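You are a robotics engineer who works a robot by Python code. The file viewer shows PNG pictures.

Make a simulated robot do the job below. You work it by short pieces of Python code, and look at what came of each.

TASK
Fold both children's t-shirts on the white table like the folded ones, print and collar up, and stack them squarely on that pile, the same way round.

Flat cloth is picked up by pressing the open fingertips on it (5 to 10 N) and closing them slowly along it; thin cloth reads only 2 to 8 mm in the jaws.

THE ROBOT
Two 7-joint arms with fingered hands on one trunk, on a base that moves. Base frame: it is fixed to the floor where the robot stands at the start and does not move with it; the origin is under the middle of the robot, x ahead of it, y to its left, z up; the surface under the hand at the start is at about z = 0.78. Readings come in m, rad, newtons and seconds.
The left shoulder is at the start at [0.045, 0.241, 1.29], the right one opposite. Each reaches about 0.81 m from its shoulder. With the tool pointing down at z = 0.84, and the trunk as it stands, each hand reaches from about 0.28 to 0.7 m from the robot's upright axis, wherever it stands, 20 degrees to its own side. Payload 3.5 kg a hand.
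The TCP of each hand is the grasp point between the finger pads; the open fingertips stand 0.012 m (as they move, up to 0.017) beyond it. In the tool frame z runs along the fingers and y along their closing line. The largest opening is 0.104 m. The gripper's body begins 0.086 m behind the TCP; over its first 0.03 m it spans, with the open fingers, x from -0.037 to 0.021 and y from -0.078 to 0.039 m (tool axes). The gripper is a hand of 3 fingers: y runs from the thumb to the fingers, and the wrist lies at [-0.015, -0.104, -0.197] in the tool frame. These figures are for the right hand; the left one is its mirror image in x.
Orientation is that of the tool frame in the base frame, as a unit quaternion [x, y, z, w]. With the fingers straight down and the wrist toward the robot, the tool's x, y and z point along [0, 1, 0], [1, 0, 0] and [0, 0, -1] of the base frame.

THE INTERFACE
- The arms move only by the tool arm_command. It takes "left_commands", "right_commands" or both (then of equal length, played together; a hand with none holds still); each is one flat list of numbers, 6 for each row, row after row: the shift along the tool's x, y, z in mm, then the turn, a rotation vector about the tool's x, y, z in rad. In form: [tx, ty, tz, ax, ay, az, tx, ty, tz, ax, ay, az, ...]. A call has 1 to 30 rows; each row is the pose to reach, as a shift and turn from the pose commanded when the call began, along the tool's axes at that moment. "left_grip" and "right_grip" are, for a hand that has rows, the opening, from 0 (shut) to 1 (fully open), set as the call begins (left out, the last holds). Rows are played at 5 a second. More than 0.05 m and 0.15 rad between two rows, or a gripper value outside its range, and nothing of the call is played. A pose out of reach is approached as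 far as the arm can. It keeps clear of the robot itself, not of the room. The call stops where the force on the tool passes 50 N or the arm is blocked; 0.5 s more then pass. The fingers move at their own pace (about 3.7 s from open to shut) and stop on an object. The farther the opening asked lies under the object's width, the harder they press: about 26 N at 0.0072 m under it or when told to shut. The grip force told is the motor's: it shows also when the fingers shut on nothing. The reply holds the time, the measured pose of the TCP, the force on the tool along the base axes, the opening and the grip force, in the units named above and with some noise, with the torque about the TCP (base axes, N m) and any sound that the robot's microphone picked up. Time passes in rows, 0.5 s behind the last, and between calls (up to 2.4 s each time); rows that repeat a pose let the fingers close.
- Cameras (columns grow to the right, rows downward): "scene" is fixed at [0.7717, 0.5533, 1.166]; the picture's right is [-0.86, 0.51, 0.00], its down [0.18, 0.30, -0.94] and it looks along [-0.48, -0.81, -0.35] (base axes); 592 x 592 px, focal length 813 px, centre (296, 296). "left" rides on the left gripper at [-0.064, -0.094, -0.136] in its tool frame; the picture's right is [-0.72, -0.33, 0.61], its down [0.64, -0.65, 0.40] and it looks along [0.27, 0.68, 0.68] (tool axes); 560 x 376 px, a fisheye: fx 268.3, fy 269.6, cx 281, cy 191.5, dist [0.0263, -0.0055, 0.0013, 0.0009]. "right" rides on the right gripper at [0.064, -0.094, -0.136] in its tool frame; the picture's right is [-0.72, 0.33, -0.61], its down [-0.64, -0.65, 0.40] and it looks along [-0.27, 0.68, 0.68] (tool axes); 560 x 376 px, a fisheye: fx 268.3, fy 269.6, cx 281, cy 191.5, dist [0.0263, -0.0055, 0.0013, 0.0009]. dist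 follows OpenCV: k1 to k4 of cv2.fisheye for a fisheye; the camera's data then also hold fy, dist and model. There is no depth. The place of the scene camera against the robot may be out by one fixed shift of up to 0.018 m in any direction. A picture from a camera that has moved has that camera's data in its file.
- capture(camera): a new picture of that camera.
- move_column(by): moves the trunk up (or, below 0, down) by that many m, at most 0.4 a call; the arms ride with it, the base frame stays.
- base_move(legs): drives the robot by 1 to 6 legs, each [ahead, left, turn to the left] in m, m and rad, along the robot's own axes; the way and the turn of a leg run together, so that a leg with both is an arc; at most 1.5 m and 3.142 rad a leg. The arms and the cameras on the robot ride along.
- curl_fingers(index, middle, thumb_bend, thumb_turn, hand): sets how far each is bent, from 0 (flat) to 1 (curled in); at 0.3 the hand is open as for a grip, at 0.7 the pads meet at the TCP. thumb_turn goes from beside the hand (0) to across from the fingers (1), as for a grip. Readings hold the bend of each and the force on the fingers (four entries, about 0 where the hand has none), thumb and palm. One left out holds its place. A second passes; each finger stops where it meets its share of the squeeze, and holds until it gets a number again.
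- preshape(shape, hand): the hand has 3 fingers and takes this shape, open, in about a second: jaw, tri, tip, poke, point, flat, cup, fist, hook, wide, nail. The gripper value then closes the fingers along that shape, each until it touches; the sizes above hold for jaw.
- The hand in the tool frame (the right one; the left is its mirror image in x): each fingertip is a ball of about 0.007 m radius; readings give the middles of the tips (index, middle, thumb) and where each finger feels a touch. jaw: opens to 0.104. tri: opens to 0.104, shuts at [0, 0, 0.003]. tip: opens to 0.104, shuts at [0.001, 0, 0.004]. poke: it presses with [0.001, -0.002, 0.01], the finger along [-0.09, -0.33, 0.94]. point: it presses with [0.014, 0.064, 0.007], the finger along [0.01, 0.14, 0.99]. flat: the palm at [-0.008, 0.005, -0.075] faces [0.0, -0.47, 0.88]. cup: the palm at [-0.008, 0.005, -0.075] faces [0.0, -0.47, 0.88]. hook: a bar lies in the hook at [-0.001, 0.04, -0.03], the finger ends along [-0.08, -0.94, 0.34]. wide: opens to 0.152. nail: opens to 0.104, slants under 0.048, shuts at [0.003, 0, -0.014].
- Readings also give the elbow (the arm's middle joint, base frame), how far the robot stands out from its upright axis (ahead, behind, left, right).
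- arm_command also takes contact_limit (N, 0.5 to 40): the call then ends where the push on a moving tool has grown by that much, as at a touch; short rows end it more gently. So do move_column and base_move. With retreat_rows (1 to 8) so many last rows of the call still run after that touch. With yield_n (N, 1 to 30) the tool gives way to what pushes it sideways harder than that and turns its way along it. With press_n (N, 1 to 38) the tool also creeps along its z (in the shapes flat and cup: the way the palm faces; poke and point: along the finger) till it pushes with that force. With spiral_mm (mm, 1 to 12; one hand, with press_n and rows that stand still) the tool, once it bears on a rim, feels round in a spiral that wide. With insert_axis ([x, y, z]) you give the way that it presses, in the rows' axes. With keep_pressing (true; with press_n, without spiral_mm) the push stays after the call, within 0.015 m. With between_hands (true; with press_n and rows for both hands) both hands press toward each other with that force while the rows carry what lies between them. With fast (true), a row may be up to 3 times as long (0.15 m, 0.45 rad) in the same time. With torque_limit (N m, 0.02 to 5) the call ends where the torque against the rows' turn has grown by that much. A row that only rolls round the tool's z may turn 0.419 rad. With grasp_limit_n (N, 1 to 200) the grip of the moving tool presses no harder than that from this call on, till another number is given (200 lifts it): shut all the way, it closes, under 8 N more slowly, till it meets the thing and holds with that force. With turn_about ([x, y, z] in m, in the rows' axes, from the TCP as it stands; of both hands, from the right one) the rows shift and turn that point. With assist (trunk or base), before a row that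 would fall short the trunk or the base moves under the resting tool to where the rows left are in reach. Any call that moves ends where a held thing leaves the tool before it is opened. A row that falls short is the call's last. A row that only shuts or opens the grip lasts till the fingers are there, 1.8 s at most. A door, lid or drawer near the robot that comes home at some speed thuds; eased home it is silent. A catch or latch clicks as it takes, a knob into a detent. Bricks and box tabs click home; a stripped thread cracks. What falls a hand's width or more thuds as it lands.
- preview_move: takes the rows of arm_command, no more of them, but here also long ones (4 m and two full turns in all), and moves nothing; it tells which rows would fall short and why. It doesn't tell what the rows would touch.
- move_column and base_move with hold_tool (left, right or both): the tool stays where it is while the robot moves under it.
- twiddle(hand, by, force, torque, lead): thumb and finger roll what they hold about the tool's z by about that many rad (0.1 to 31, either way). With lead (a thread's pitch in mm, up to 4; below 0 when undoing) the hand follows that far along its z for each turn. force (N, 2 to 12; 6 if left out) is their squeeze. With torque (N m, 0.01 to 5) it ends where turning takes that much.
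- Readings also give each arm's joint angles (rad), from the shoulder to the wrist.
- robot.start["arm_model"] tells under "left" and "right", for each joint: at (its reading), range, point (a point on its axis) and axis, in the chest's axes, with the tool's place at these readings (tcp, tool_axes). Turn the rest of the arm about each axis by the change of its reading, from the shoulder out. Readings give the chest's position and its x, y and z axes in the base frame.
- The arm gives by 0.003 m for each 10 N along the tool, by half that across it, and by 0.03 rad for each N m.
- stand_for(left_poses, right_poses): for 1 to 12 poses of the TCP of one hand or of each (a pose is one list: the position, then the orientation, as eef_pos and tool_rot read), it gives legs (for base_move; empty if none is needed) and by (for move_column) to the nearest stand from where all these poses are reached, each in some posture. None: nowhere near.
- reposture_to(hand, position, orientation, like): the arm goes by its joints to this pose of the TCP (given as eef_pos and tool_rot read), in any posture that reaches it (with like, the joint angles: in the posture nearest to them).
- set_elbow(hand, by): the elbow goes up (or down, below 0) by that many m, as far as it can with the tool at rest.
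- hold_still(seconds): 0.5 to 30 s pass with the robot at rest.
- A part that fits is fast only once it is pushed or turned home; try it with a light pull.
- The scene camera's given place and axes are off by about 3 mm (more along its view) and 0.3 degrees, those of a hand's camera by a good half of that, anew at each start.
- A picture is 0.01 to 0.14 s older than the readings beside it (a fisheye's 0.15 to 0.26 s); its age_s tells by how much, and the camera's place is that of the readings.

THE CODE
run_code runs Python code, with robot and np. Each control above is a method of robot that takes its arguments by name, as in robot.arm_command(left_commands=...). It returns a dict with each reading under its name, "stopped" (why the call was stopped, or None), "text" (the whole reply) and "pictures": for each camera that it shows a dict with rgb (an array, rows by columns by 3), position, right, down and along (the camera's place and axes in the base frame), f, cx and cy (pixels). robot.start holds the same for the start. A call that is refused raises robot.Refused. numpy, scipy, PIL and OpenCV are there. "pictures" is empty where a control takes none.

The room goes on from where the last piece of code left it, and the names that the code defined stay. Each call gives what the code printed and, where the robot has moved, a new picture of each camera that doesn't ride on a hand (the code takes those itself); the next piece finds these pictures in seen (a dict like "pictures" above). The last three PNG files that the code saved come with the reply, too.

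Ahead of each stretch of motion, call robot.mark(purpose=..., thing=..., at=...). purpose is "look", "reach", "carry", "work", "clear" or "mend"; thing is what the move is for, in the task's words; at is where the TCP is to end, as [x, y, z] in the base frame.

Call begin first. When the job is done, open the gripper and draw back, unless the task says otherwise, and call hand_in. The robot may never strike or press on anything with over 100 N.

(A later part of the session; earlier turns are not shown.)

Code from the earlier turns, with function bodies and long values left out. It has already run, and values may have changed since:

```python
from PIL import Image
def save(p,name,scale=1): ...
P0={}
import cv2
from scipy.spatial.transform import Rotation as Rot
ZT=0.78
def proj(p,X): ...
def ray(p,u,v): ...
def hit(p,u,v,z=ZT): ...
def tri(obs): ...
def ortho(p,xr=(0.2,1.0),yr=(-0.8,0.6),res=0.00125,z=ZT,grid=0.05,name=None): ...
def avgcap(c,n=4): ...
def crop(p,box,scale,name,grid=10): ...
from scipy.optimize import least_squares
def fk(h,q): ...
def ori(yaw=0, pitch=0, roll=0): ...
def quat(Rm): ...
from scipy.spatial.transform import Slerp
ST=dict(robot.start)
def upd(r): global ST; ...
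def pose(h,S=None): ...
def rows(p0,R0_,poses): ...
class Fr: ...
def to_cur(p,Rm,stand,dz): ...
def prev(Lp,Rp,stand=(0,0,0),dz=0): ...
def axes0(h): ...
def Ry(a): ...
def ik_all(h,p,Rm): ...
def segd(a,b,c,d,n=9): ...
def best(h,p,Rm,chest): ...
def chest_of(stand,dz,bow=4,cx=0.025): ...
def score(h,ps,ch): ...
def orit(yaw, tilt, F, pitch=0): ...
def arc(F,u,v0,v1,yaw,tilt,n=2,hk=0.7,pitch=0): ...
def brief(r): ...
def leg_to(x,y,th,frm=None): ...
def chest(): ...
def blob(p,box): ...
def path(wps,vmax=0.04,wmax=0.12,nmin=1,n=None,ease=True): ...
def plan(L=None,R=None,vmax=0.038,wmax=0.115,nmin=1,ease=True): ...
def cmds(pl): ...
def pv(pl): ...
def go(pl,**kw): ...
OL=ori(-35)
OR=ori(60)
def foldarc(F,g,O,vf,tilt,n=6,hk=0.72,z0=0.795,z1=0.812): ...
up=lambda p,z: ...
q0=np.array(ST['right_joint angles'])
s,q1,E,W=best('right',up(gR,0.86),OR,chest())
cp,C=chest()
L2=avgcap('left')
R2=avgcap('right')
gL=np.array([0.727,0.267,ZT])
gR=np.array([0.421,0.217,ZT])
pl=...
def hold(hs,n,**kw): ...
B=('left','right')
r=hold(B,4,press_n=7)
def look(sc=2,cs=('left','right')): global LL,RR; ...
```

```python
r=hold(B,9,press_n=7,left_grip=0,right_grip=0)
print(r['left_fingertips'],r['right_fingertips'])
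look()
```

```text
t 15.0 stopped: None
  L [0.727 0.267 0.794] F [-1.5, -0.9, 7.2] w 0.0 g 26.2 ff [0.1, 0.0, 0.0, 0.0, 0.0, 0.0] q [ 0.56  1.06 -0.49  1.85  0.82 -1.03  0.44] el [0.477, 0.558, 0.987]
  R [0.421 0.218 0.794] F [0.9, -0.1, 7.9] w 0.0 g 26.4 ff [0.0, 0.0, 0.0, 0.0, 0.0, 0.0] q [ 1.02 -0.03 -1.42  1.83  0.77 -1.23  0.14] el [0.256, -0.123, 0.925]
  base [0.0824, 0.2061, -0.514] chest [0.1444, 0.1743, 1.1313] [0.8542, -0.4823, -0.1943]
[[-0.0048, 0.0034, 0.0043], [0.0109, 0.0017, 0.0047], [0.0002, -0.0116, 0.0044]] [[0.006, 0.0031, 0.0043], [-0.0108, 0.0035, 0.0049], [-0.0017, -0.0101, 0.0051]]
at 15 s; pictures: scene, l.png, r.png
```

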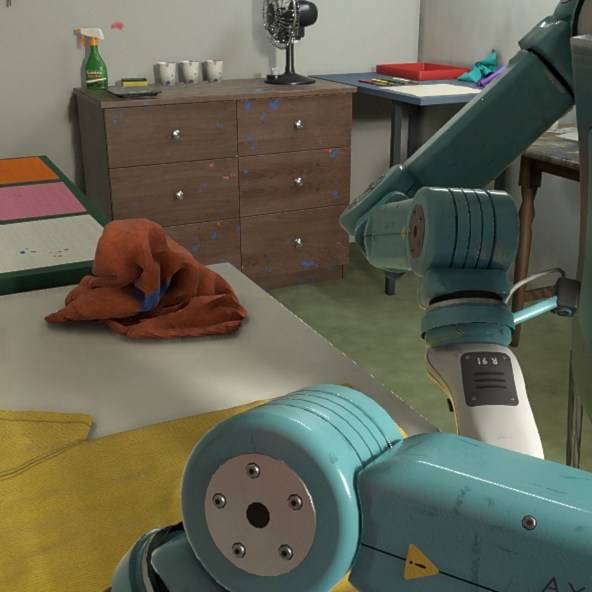

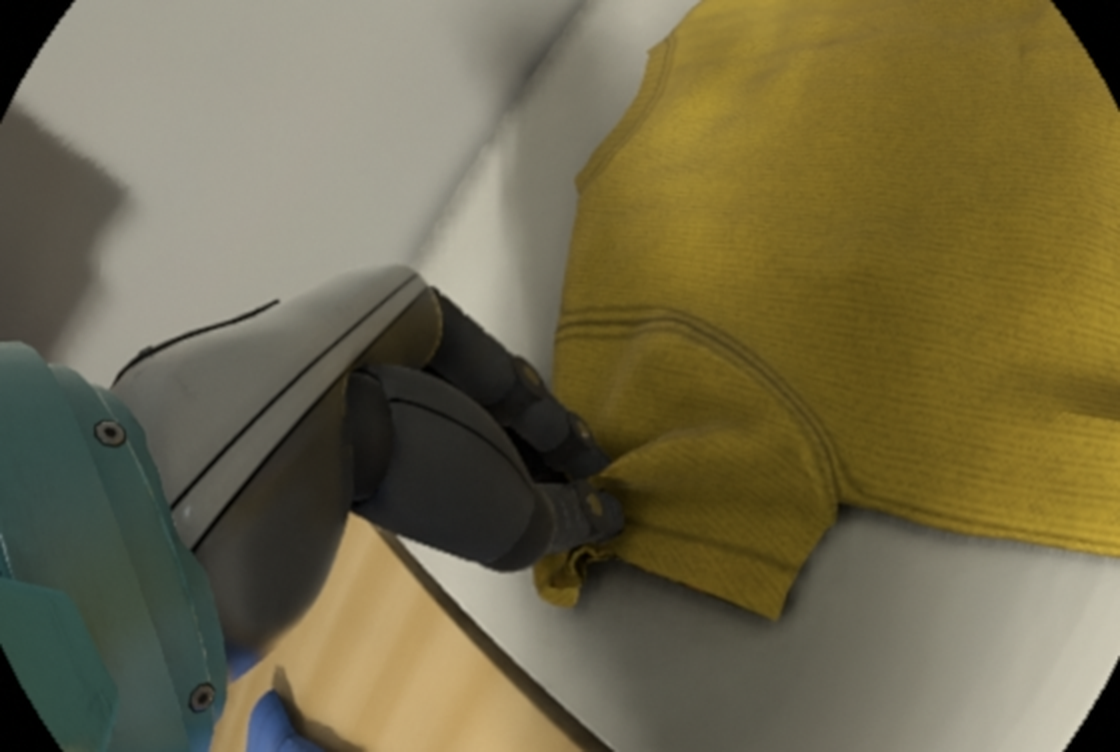

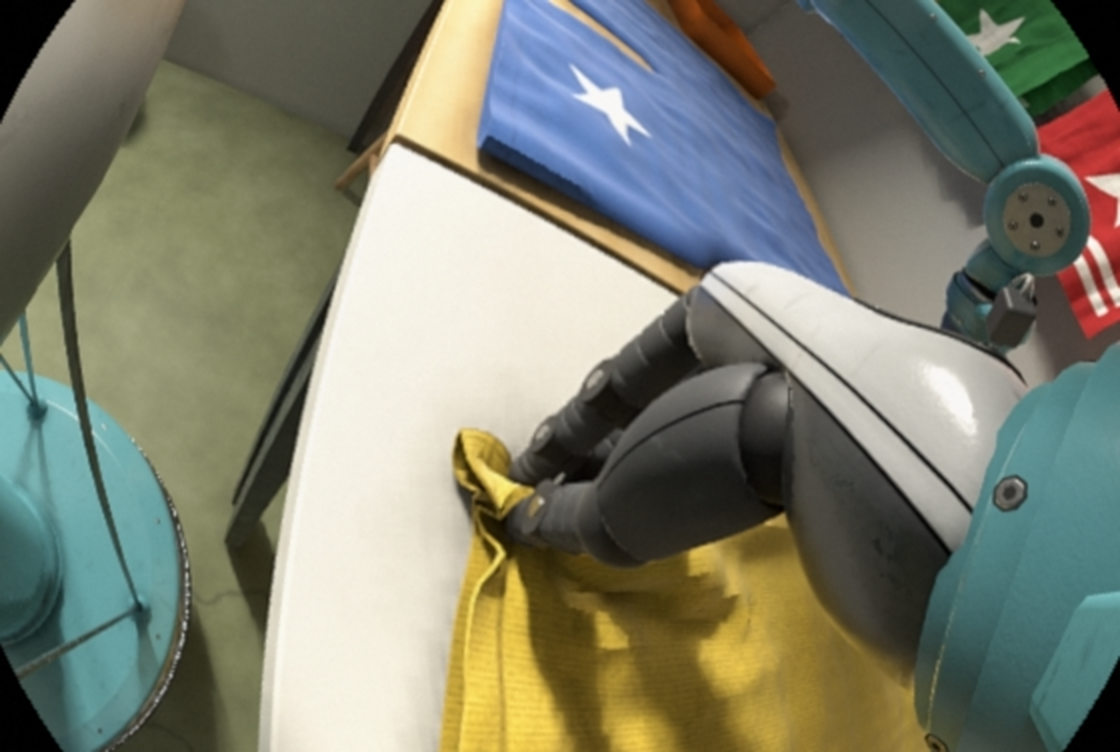

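```python
look()
SC=avgcap('scene',2)
ortho(LL,xr=(0.3,0.9),yr=(-0.25,0.4),res=0.0008,z=0.783,name='a.png')
# calibrate the scene camera's shift with known shirt points from the start picture
pts=[((334,378),(0.367,-0.080,0.782)),((556,575),(0.393,0.253,0.782)),((84,409),(0.612,-0.141,0.782)),((76,434),(0.630,-0.102,0.782))]
def f(x):
    p=dict(P0['scene']); p['position']=p['position']+x
    return np.concatenate([proj(p,X)-uv for uv,X in pts])
s=least_squares(f,np.zeros(3)); print(s.x,s.fun); SCOFF=s.x
def scn():
    p=avgcap('scene',2); p['position']=p['position']+SCOFF; return p
SC=scn(); ortho(SC,xr=(0.3,0.9),yr=(-0.25,0.4),res=0.0008,z=0.783,name='b.png'); ortho(RR,xr=(0.3,0.9),yr=(-0.25,0.4),res=0.0008,z=0.783,name='c.png');
```

```text
[ 0.017  0.007 -0.003] [-2.87   1.1    2.51  -4.536 -1.071  3.703  0.251  1.437]
at 15 s; pictures: a.png, b.png, c.png
```

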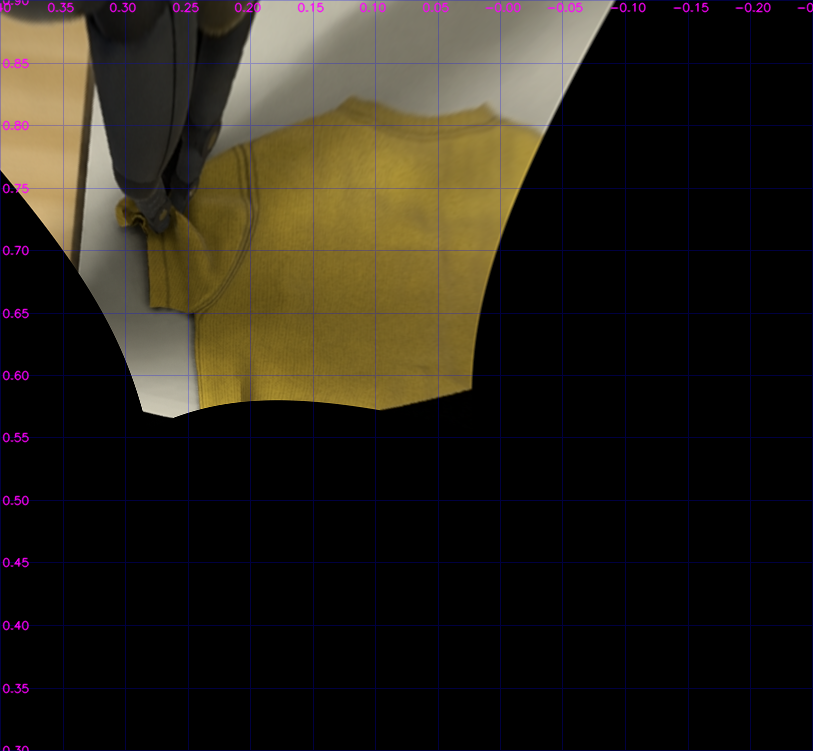

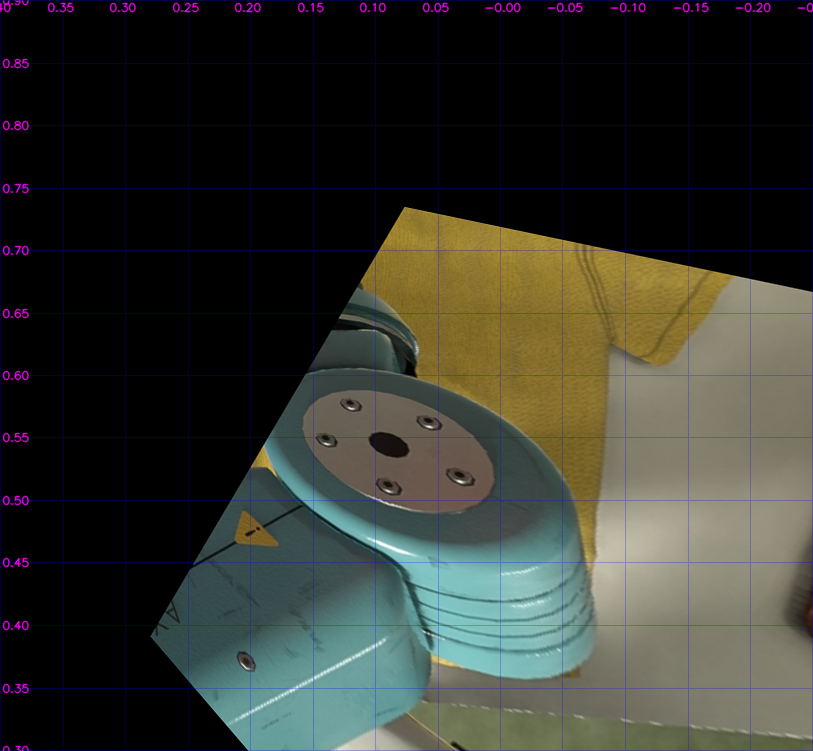

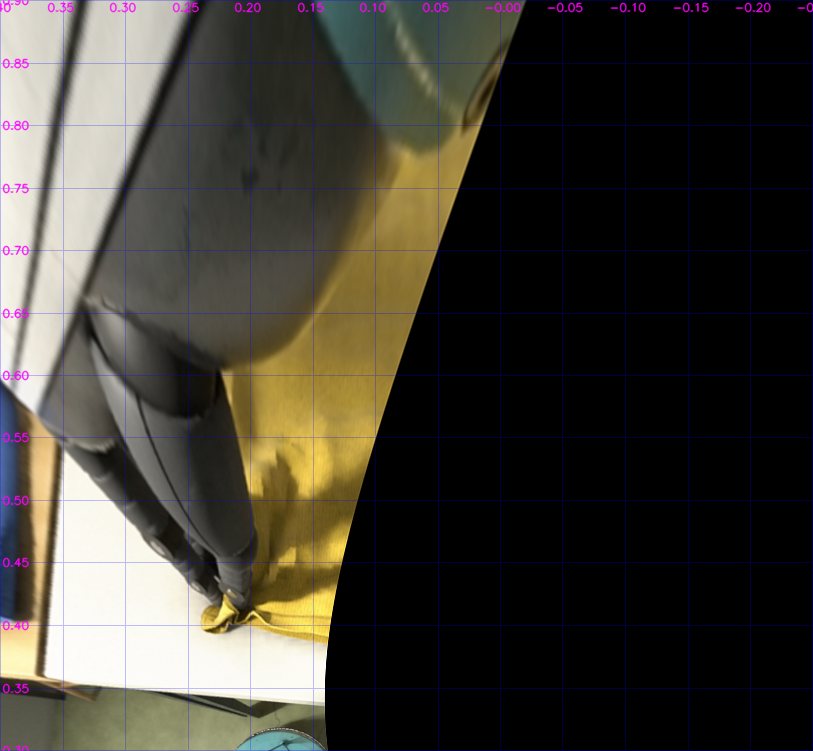

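```python
Y=Fr((0.372,0.102),-4.8)
def tiltF(F,deg,O): return Rot.from_rotvec(np.r_[F.u,0]*np.radians(deg)).as_matrix()@O
def arcpts(F,g,O,v1,h,tilt,ts,z0=0.795,z1=0.805,du=0.0):
    u,v0=F.inv(g); out=[]
    for t in ts:
        a=np.pi*t; s=0.5*(1-np.cos(a))*0.6+0.4*t
        out.append((F(u+du*t,v0+(v1-v0)*s,z0+(z1-z0)*t+h*np.sin(a)),tiltF(F,tilt*t,O)))
    return out
print(Y.inv(gL),Y.inv(gR))
ts=np.linspace(0,1,9)[1:]
AL=arcpts(Y,gL,OL,-0.022,0.095,35,ts); AR=arcpts(Y,gR,OR,0.050,0.052,45,ts)
pv({'left':AL,'right':AR})
robot.mark(purpose='work',thing='yellow t-shirt, fold the left side in',at=AL[-1][0].tolist())
def dense(start,wps,k):
    from scipy.interpolate import CubicSpline
    W=[start]+wps; s=np.arange(len(W)); f=CubicSpline(s,np.array([w[0] for w in W]),bc_type='natural'); sl=Slerp(s,Rot.from_matrix(np.array([w[1] for w in W])))
    return [(f(x),sl(x).as_matrix()) for x in np.linspace(0,s[-1],int(round(k*s[-1]))+1)[1:]]
r=go({'left':dense(pose('left'),AL[:6],2),'right':dense(pose('right'),AR[:6],2)})
look()
```

```text
[0.34  0.194] [0.039 0.119]
every row is in reach
t 17.8 stopped: None
  L [0.713 0.093 0.866] F [-0.8, -1.2, 1.0] w 0.0 g 25.9 ff [0.0, 0.0, 0.0, 0.0, 0.1, 0.1] q [ 1.24  0.39 -0.93  1.49  0.47 -1.78  0.47] el [0.551, 0.328, 0.997]
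  R [0.418 0.16  0.837] F [0.2, 1.0, 0.1] w 0.0 g 25.9 ff [0.1, 0.0, 0.1, 0.0, 0.0, 0.0] q [ 0.82  0.37 -1.16  1.94  1.36 -0.76 -0.4 ] el [0.16, -0.206, 0.898]
  base [0.0824, 0.2061, -0.512] chest [0.1455, 0.1747, 1.1312] [0.854, -0.4822, -0.1951]
  >> ["left joints allow a turn about the tool's z of: [1.396, -1.571]", "right joints allow a turn about the tool's z of: [1.396, -2.967]"]
at 18 s; pictures: scene, l.png, r.png
```

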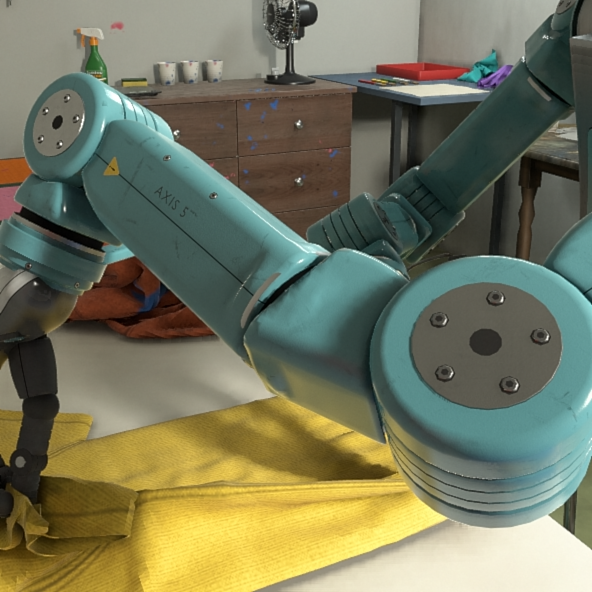

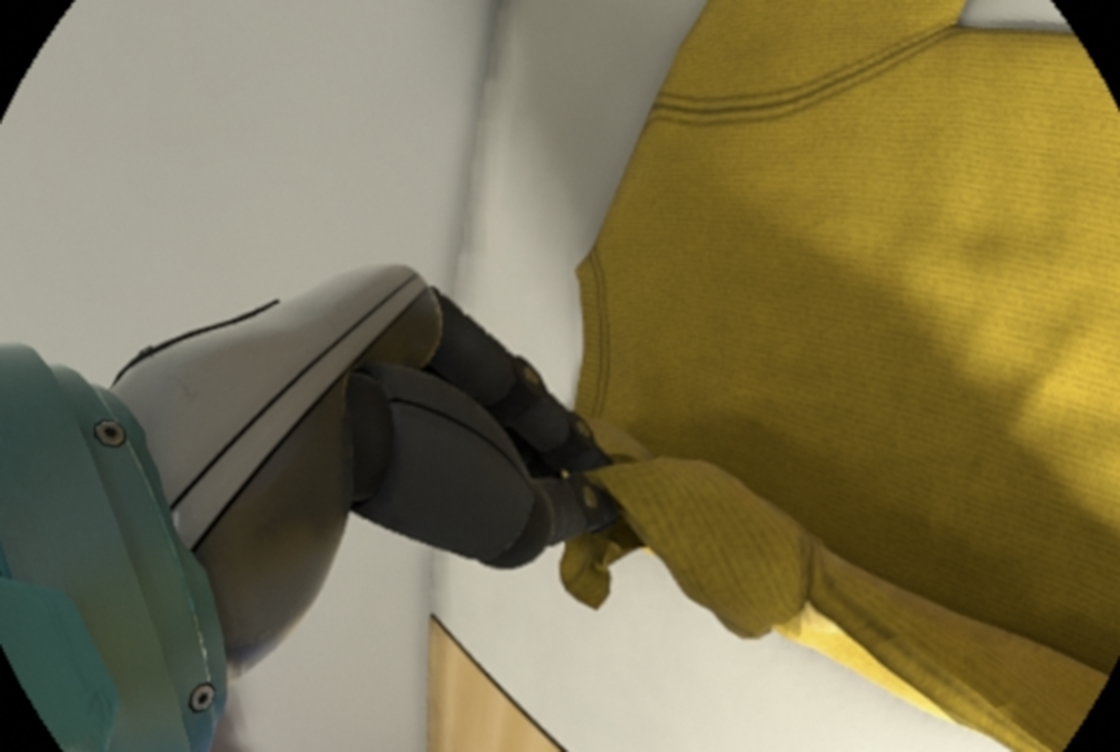

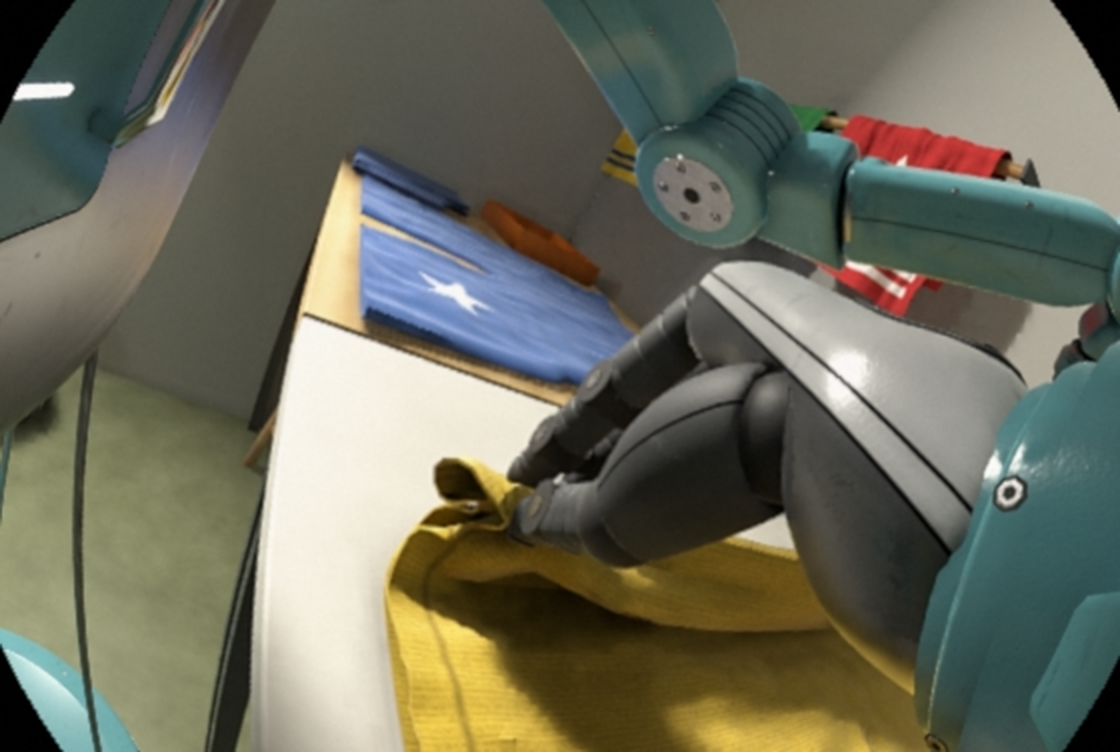

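```python
def o3(xr=(0.3,0.9),yr=(-0.25,0.4),res=0.0008,z=0.783):
    global SC
    SC=scn()
    ortho(LL,xr=xr,yr=yr,res=res,z=z,name='a.png'); ortho(SC,xr=xr,yr=yr,res=res,z=z,name='b.png'); ortho(RR,xr=xr,yr=yr,res=res,z=z,name='c.png')
o3()
```

```text
at 21 s; pictures: a.png, b.png, c.png
```

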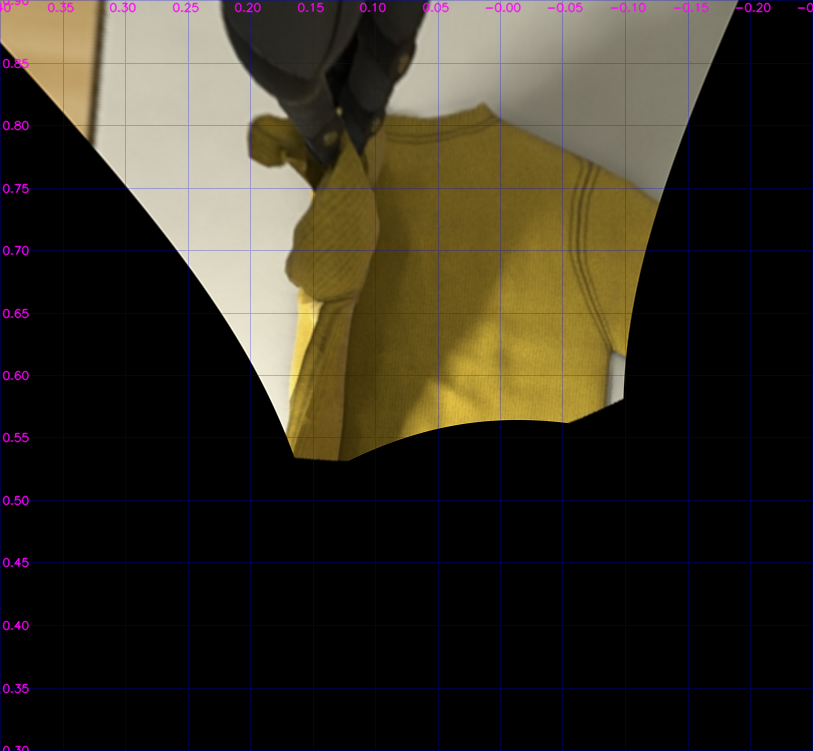

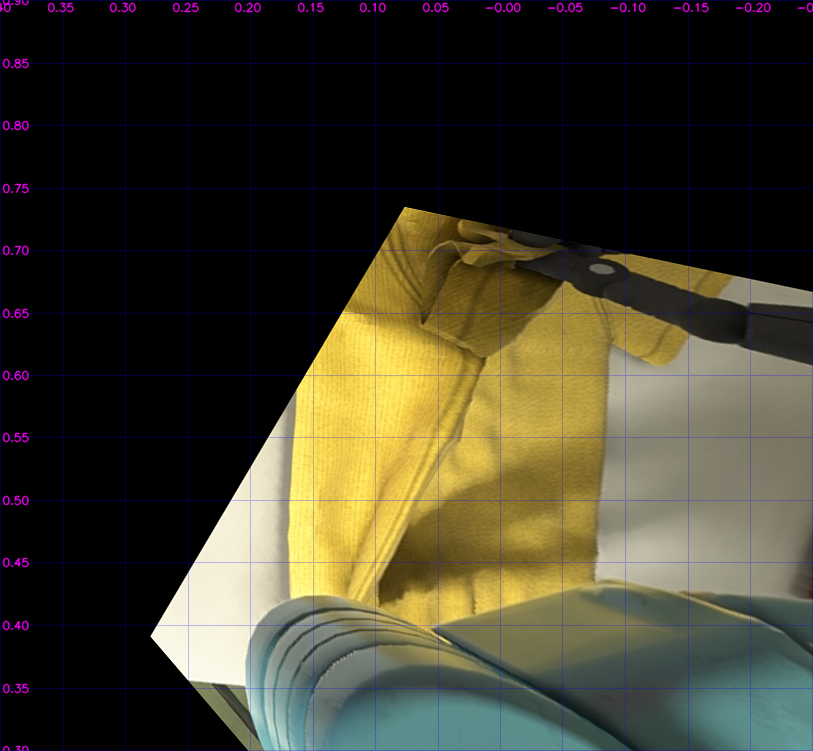

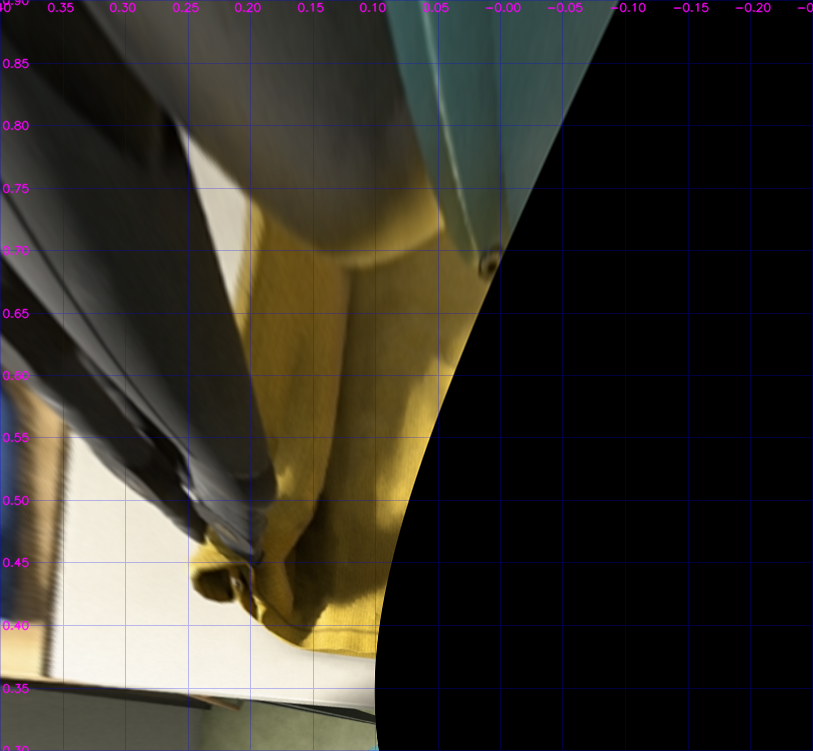

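```python
AR[-1]=(Y(0.037,0.046,0.803),AR[-1][1]); AL[-1]=(Y(0.34,-0.024,0.803),AL[-1][1])
r=go({'left':dense(pose('left'),AL[6:],3),'right':dense(pose('right'),AR[6:],3)})
look()
```

```text
t 24.2 stopped: None
  L [0.709 0.05  0.803] F [-1.1, -1.4, 2.1] w 0.0 g 25.6 ff [0.1, 0.1, 0.0, 0.1, 0.1, 0.0] q [ 1.25  0.16 -1.07  1.12  0.34 -1.67  0.46] el [0.527, 0.261, 0.991]
  R [0.412 0.145 0.803] F [0.1, 0.2, 1.1] w 0.0 g 26.0 ff [0.0, 0.0, 0.0, 0.0, 0.0, 0.0] q [ 0.63  0.4  -1.05  1.78  1.77 -0.73 -0.93] el [0.115, -0.192, 0.872]
  base [0.0824, 0.2061, -0.512] chest [0.1452, 0.1746, 1.1313] [0.8541, -0.4822, -0.195]
  >> ["left joints allow a turn about the tool's z of: [1.047, -0.873]", "right joints allow a turn about the tool's z of: [0.175, -2.793]"]
at 24 s; pictures: scene, l.png, r.png
```

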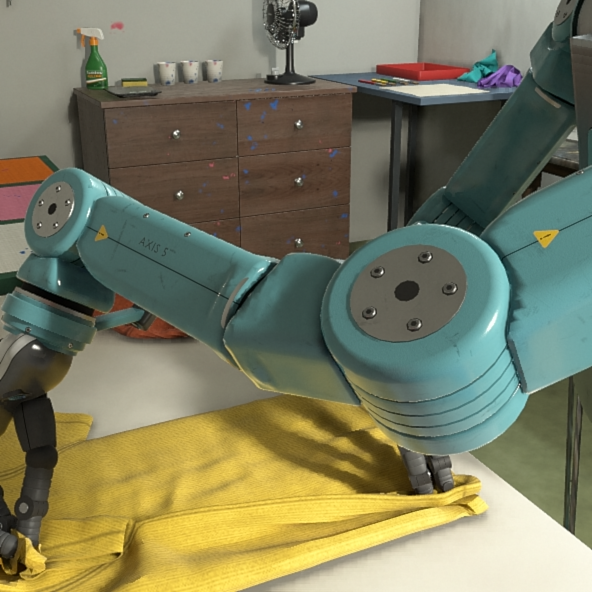

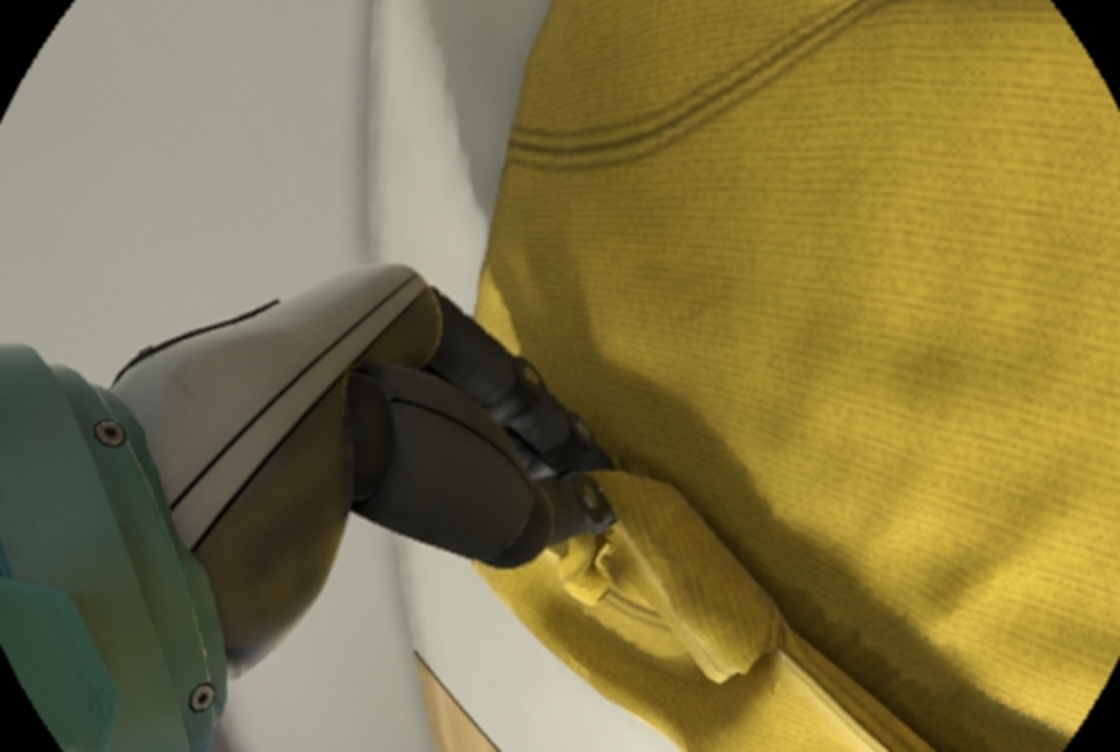

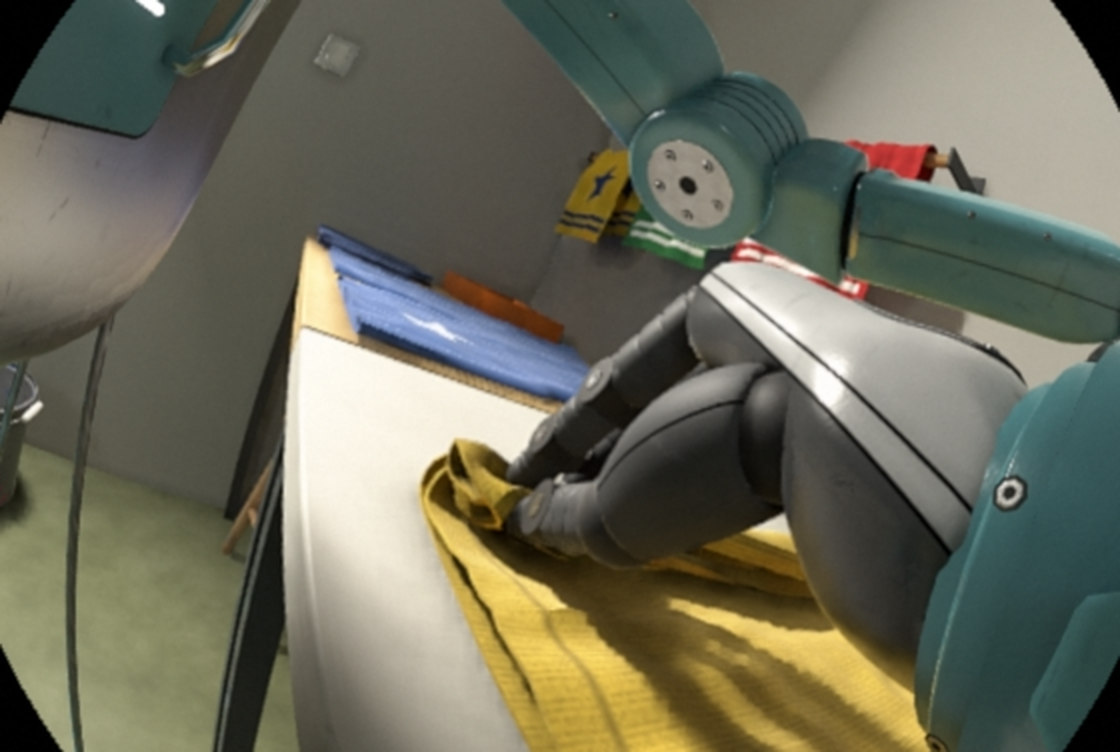

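```python
SC=scn()
def line(im,F,v,xr,yr,res,col=(255,0,0),u0=-0.05,u1=0.5):
    a=F(u0,v);b=F(u1,v); f=lambda X:(int((yr[1]-X[1])/res),int((xr[1]-X[0])/res)); cv2.line(im,f(a),f(b),col,1,cv2.LINE_AA)
def ov(p,F,name,vs=(0.088,0,-0.088),xr=(0.3,0.9),yr=(-0.25,0.4),res=0.0008,z=0.786):
    im=ortho(p,xr=xr,yr=yr,res=res,z=z)
    for v in vs: line(im,F,v,xr,yr,res)
    if name: Image.fromarray(im).save(name)
    return im
ov(SC,Y,'a.png',z=0.788);ov(LL,Y,'b.png',z=0.788); crop(SC,(0,380,520,592),2,'c.png',grid=0)
```

```text
at 24 s; pictures: a.png, b.png, c.png
```

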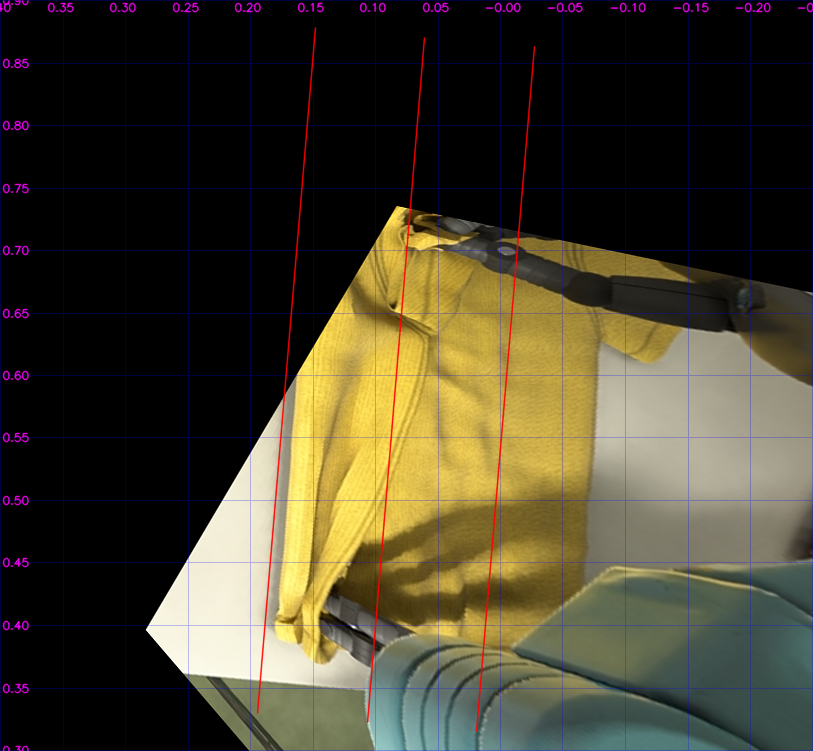

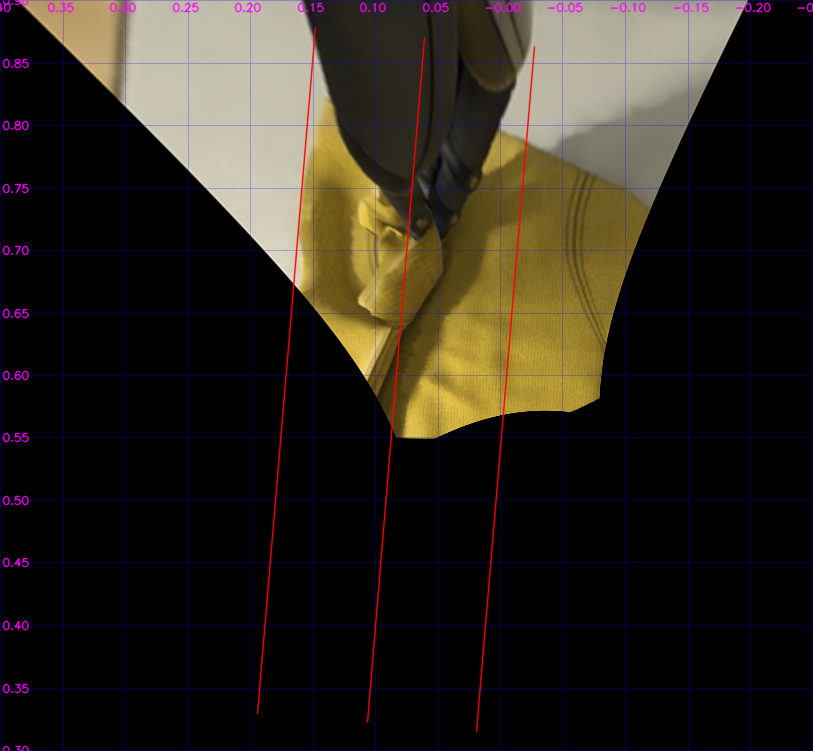

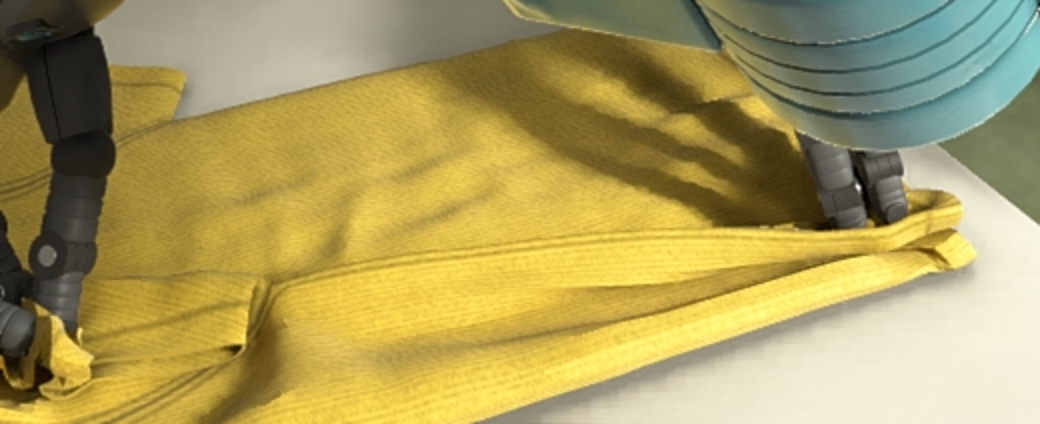

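```python
pL,OLn=pose('left'); pR,ORn=pose('right'); V=np.r_[Y.v,0]; Zz=np.array([0,0,1.])
robot.mark(purpose='clear',thing='yellow t-shirt, left side',at=(pL-0.07*V+0.10*Zz).tolist())
Lw=[(pL+0.002*Zz*i,OLn) for i in range(1,4)]+dense((pL+0.006*Zz,OLn),[(pL-0.02*V+0.014*Zz,OLn),(pL-0.05*V+0.04*Zz,tiltF(Y,25,OL)),(pL-0.07*V+0.10*Zz,tiltF(Y,5,OL))],3)
Rw=[(pR+0.002*Zz*i,ORn) for i in range(1,4)]+dense((pR+0.006*Zz,ORn),[(pR-0.025*V+0.010*Zz,ORn),(pR-0.06*V+0.03*Zz,tiltF(Y,32,OR)),(pR-0.11*V+0.08*Zz,tiltF(Y,15,OR))],3)
pv({'left':Lw,'right':Rw})
r=go({'left':Lw,'right':Rw},left_grip=0.25,right_grip=0.22)
look()
```

```text
every row is in reach
t 27.1 stopped: None
  L [ 0.702 -0.02   0.903] F [-0.1, 0.1, -0.7] w 0.0272 g 0.0 ff [0.0, 0.1, 0.1, 0.0, 0.0, 0.1] q [ 1.27  0.23 -0.82  1.39  0.48 -1.57  0.6 ] el [0.541, 0.282, 1.002]
  R [0.403 0.035 0.882] F [0.1, 0.6, 0.7] w 0.0243 g 0.0 ff [0.0, 0.0, 0.0, 0.1, 0.0, 0.0] q [ 1.09  0.62 -1.09  2.12  1.45 -1.04 -0.25] el [0.152, -0.283, 0.975]
  base [0.0824, 0.2061, -0.514] chest [0.1453, 0.1744, 1.1312] [0.854, -0.4822, -0.1952]
  >> ["left joints allow a turn about the tool's z of: [1.396, -1.222]", "right joints allow a turn about the tool's z of: [2.618, -3.142]"]
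at 27 s; pictures: scene, l.png, r.png
```

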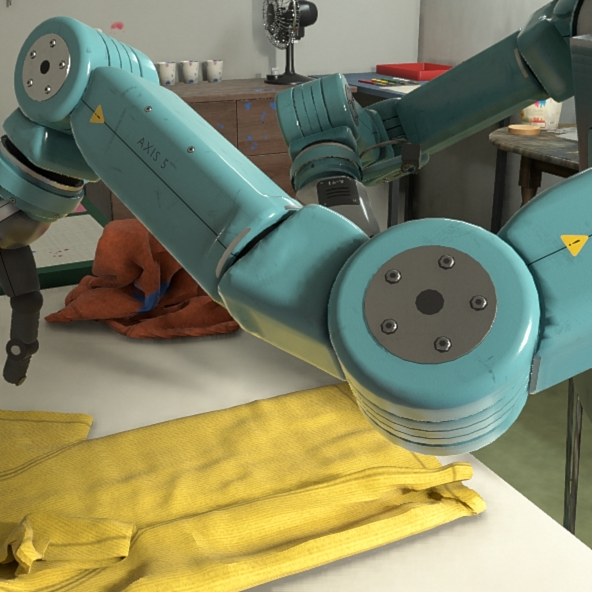

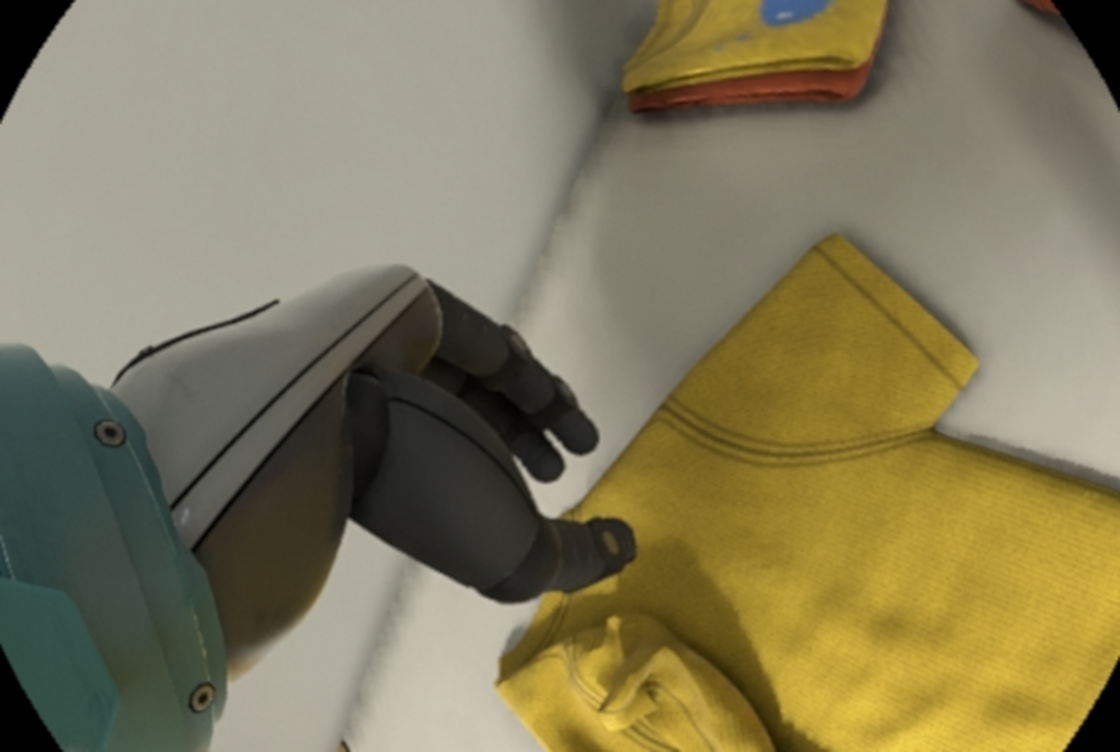

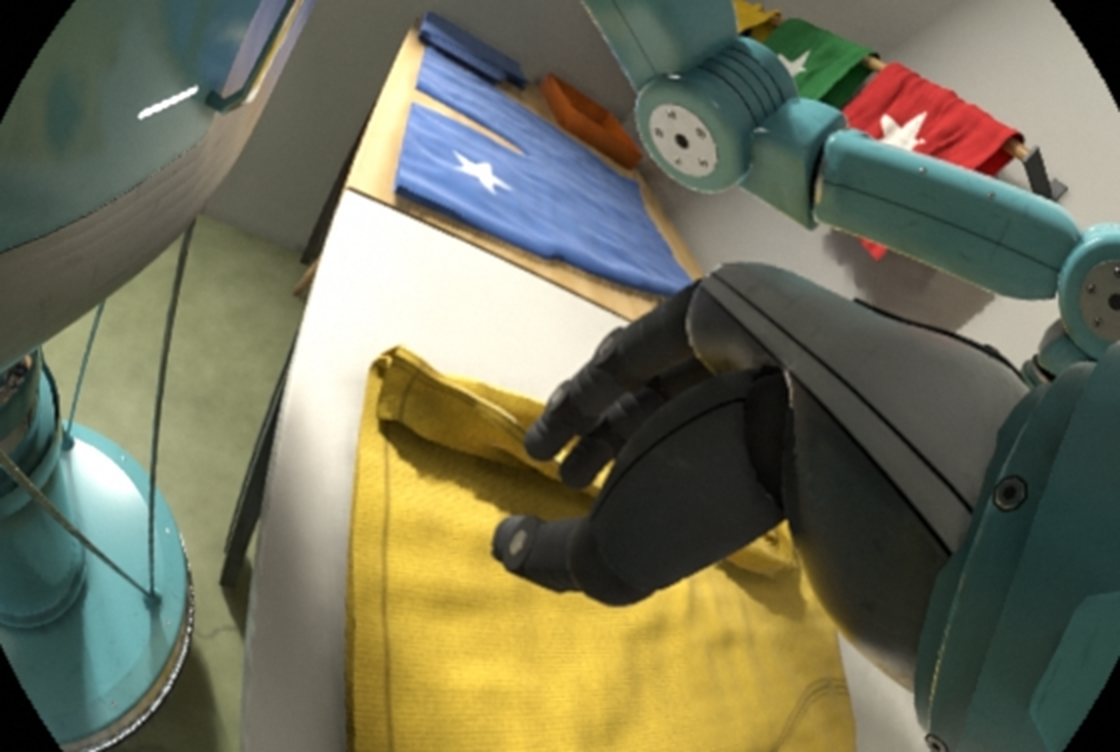

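```python
SC=scn()
crop(SC,(330,440,500,560),6,'a.png');crop(RR,(165,160,310,260),7,'b.png');crop(LL,(240,285,400,376),6,'c.png')
X,e=tri([(SC,470,464),(RR,200,173)]); print(X,e,Y.inv(X))
```

```text
[0.39  0.156 0.815] [np.float64(0.0012269930056271416), np.float64(0.0012269930056271806)] [0.013 0.056]
at 27 s; pictures: a.png, b.png, c.png
```

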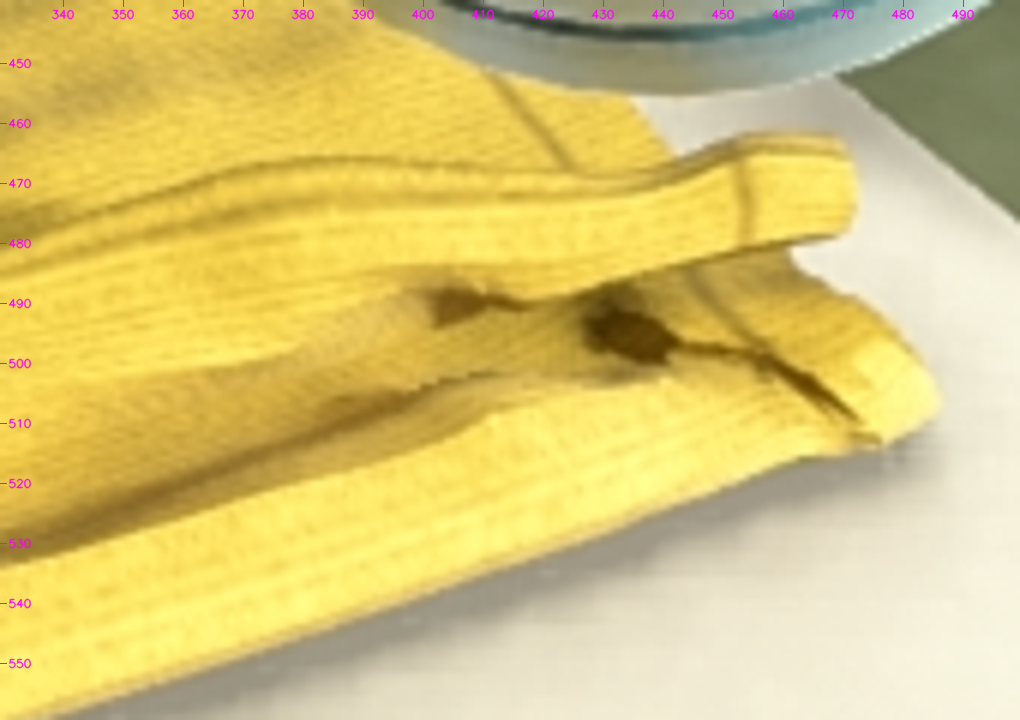

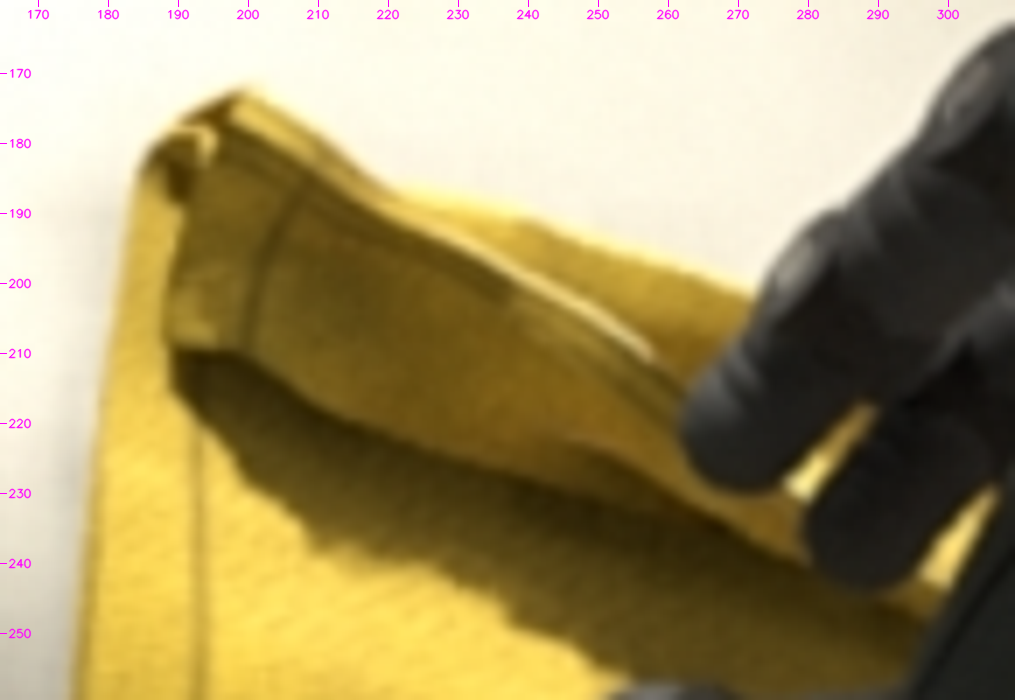

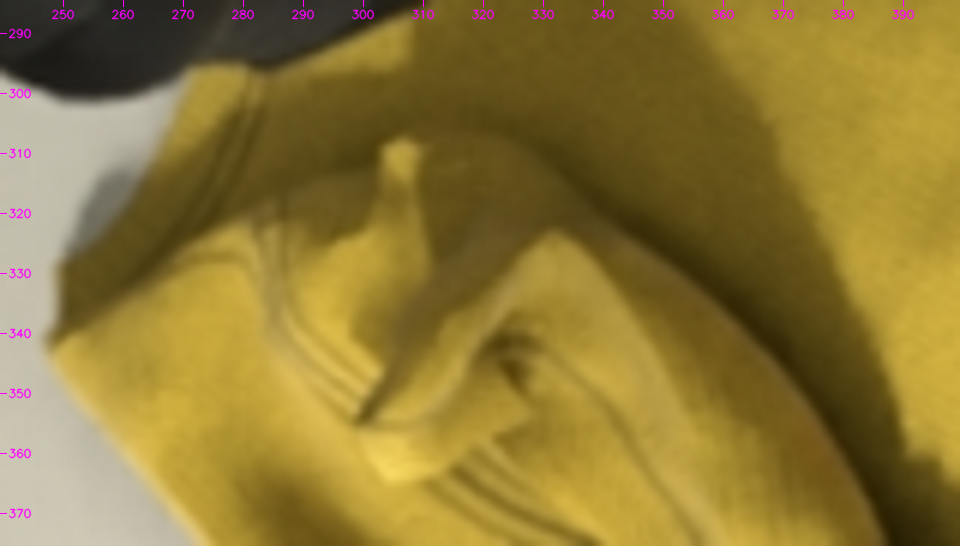

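```python
crop(SC,(0,490,170,592),6,'a.png'); ov(LL,Y,'b.png',xr=(0.55,0.88),yr=(-0.22,0.2),res=0.0005,z=0.79);
```

```text
at 27 s; pictures: a.png, b.png
```

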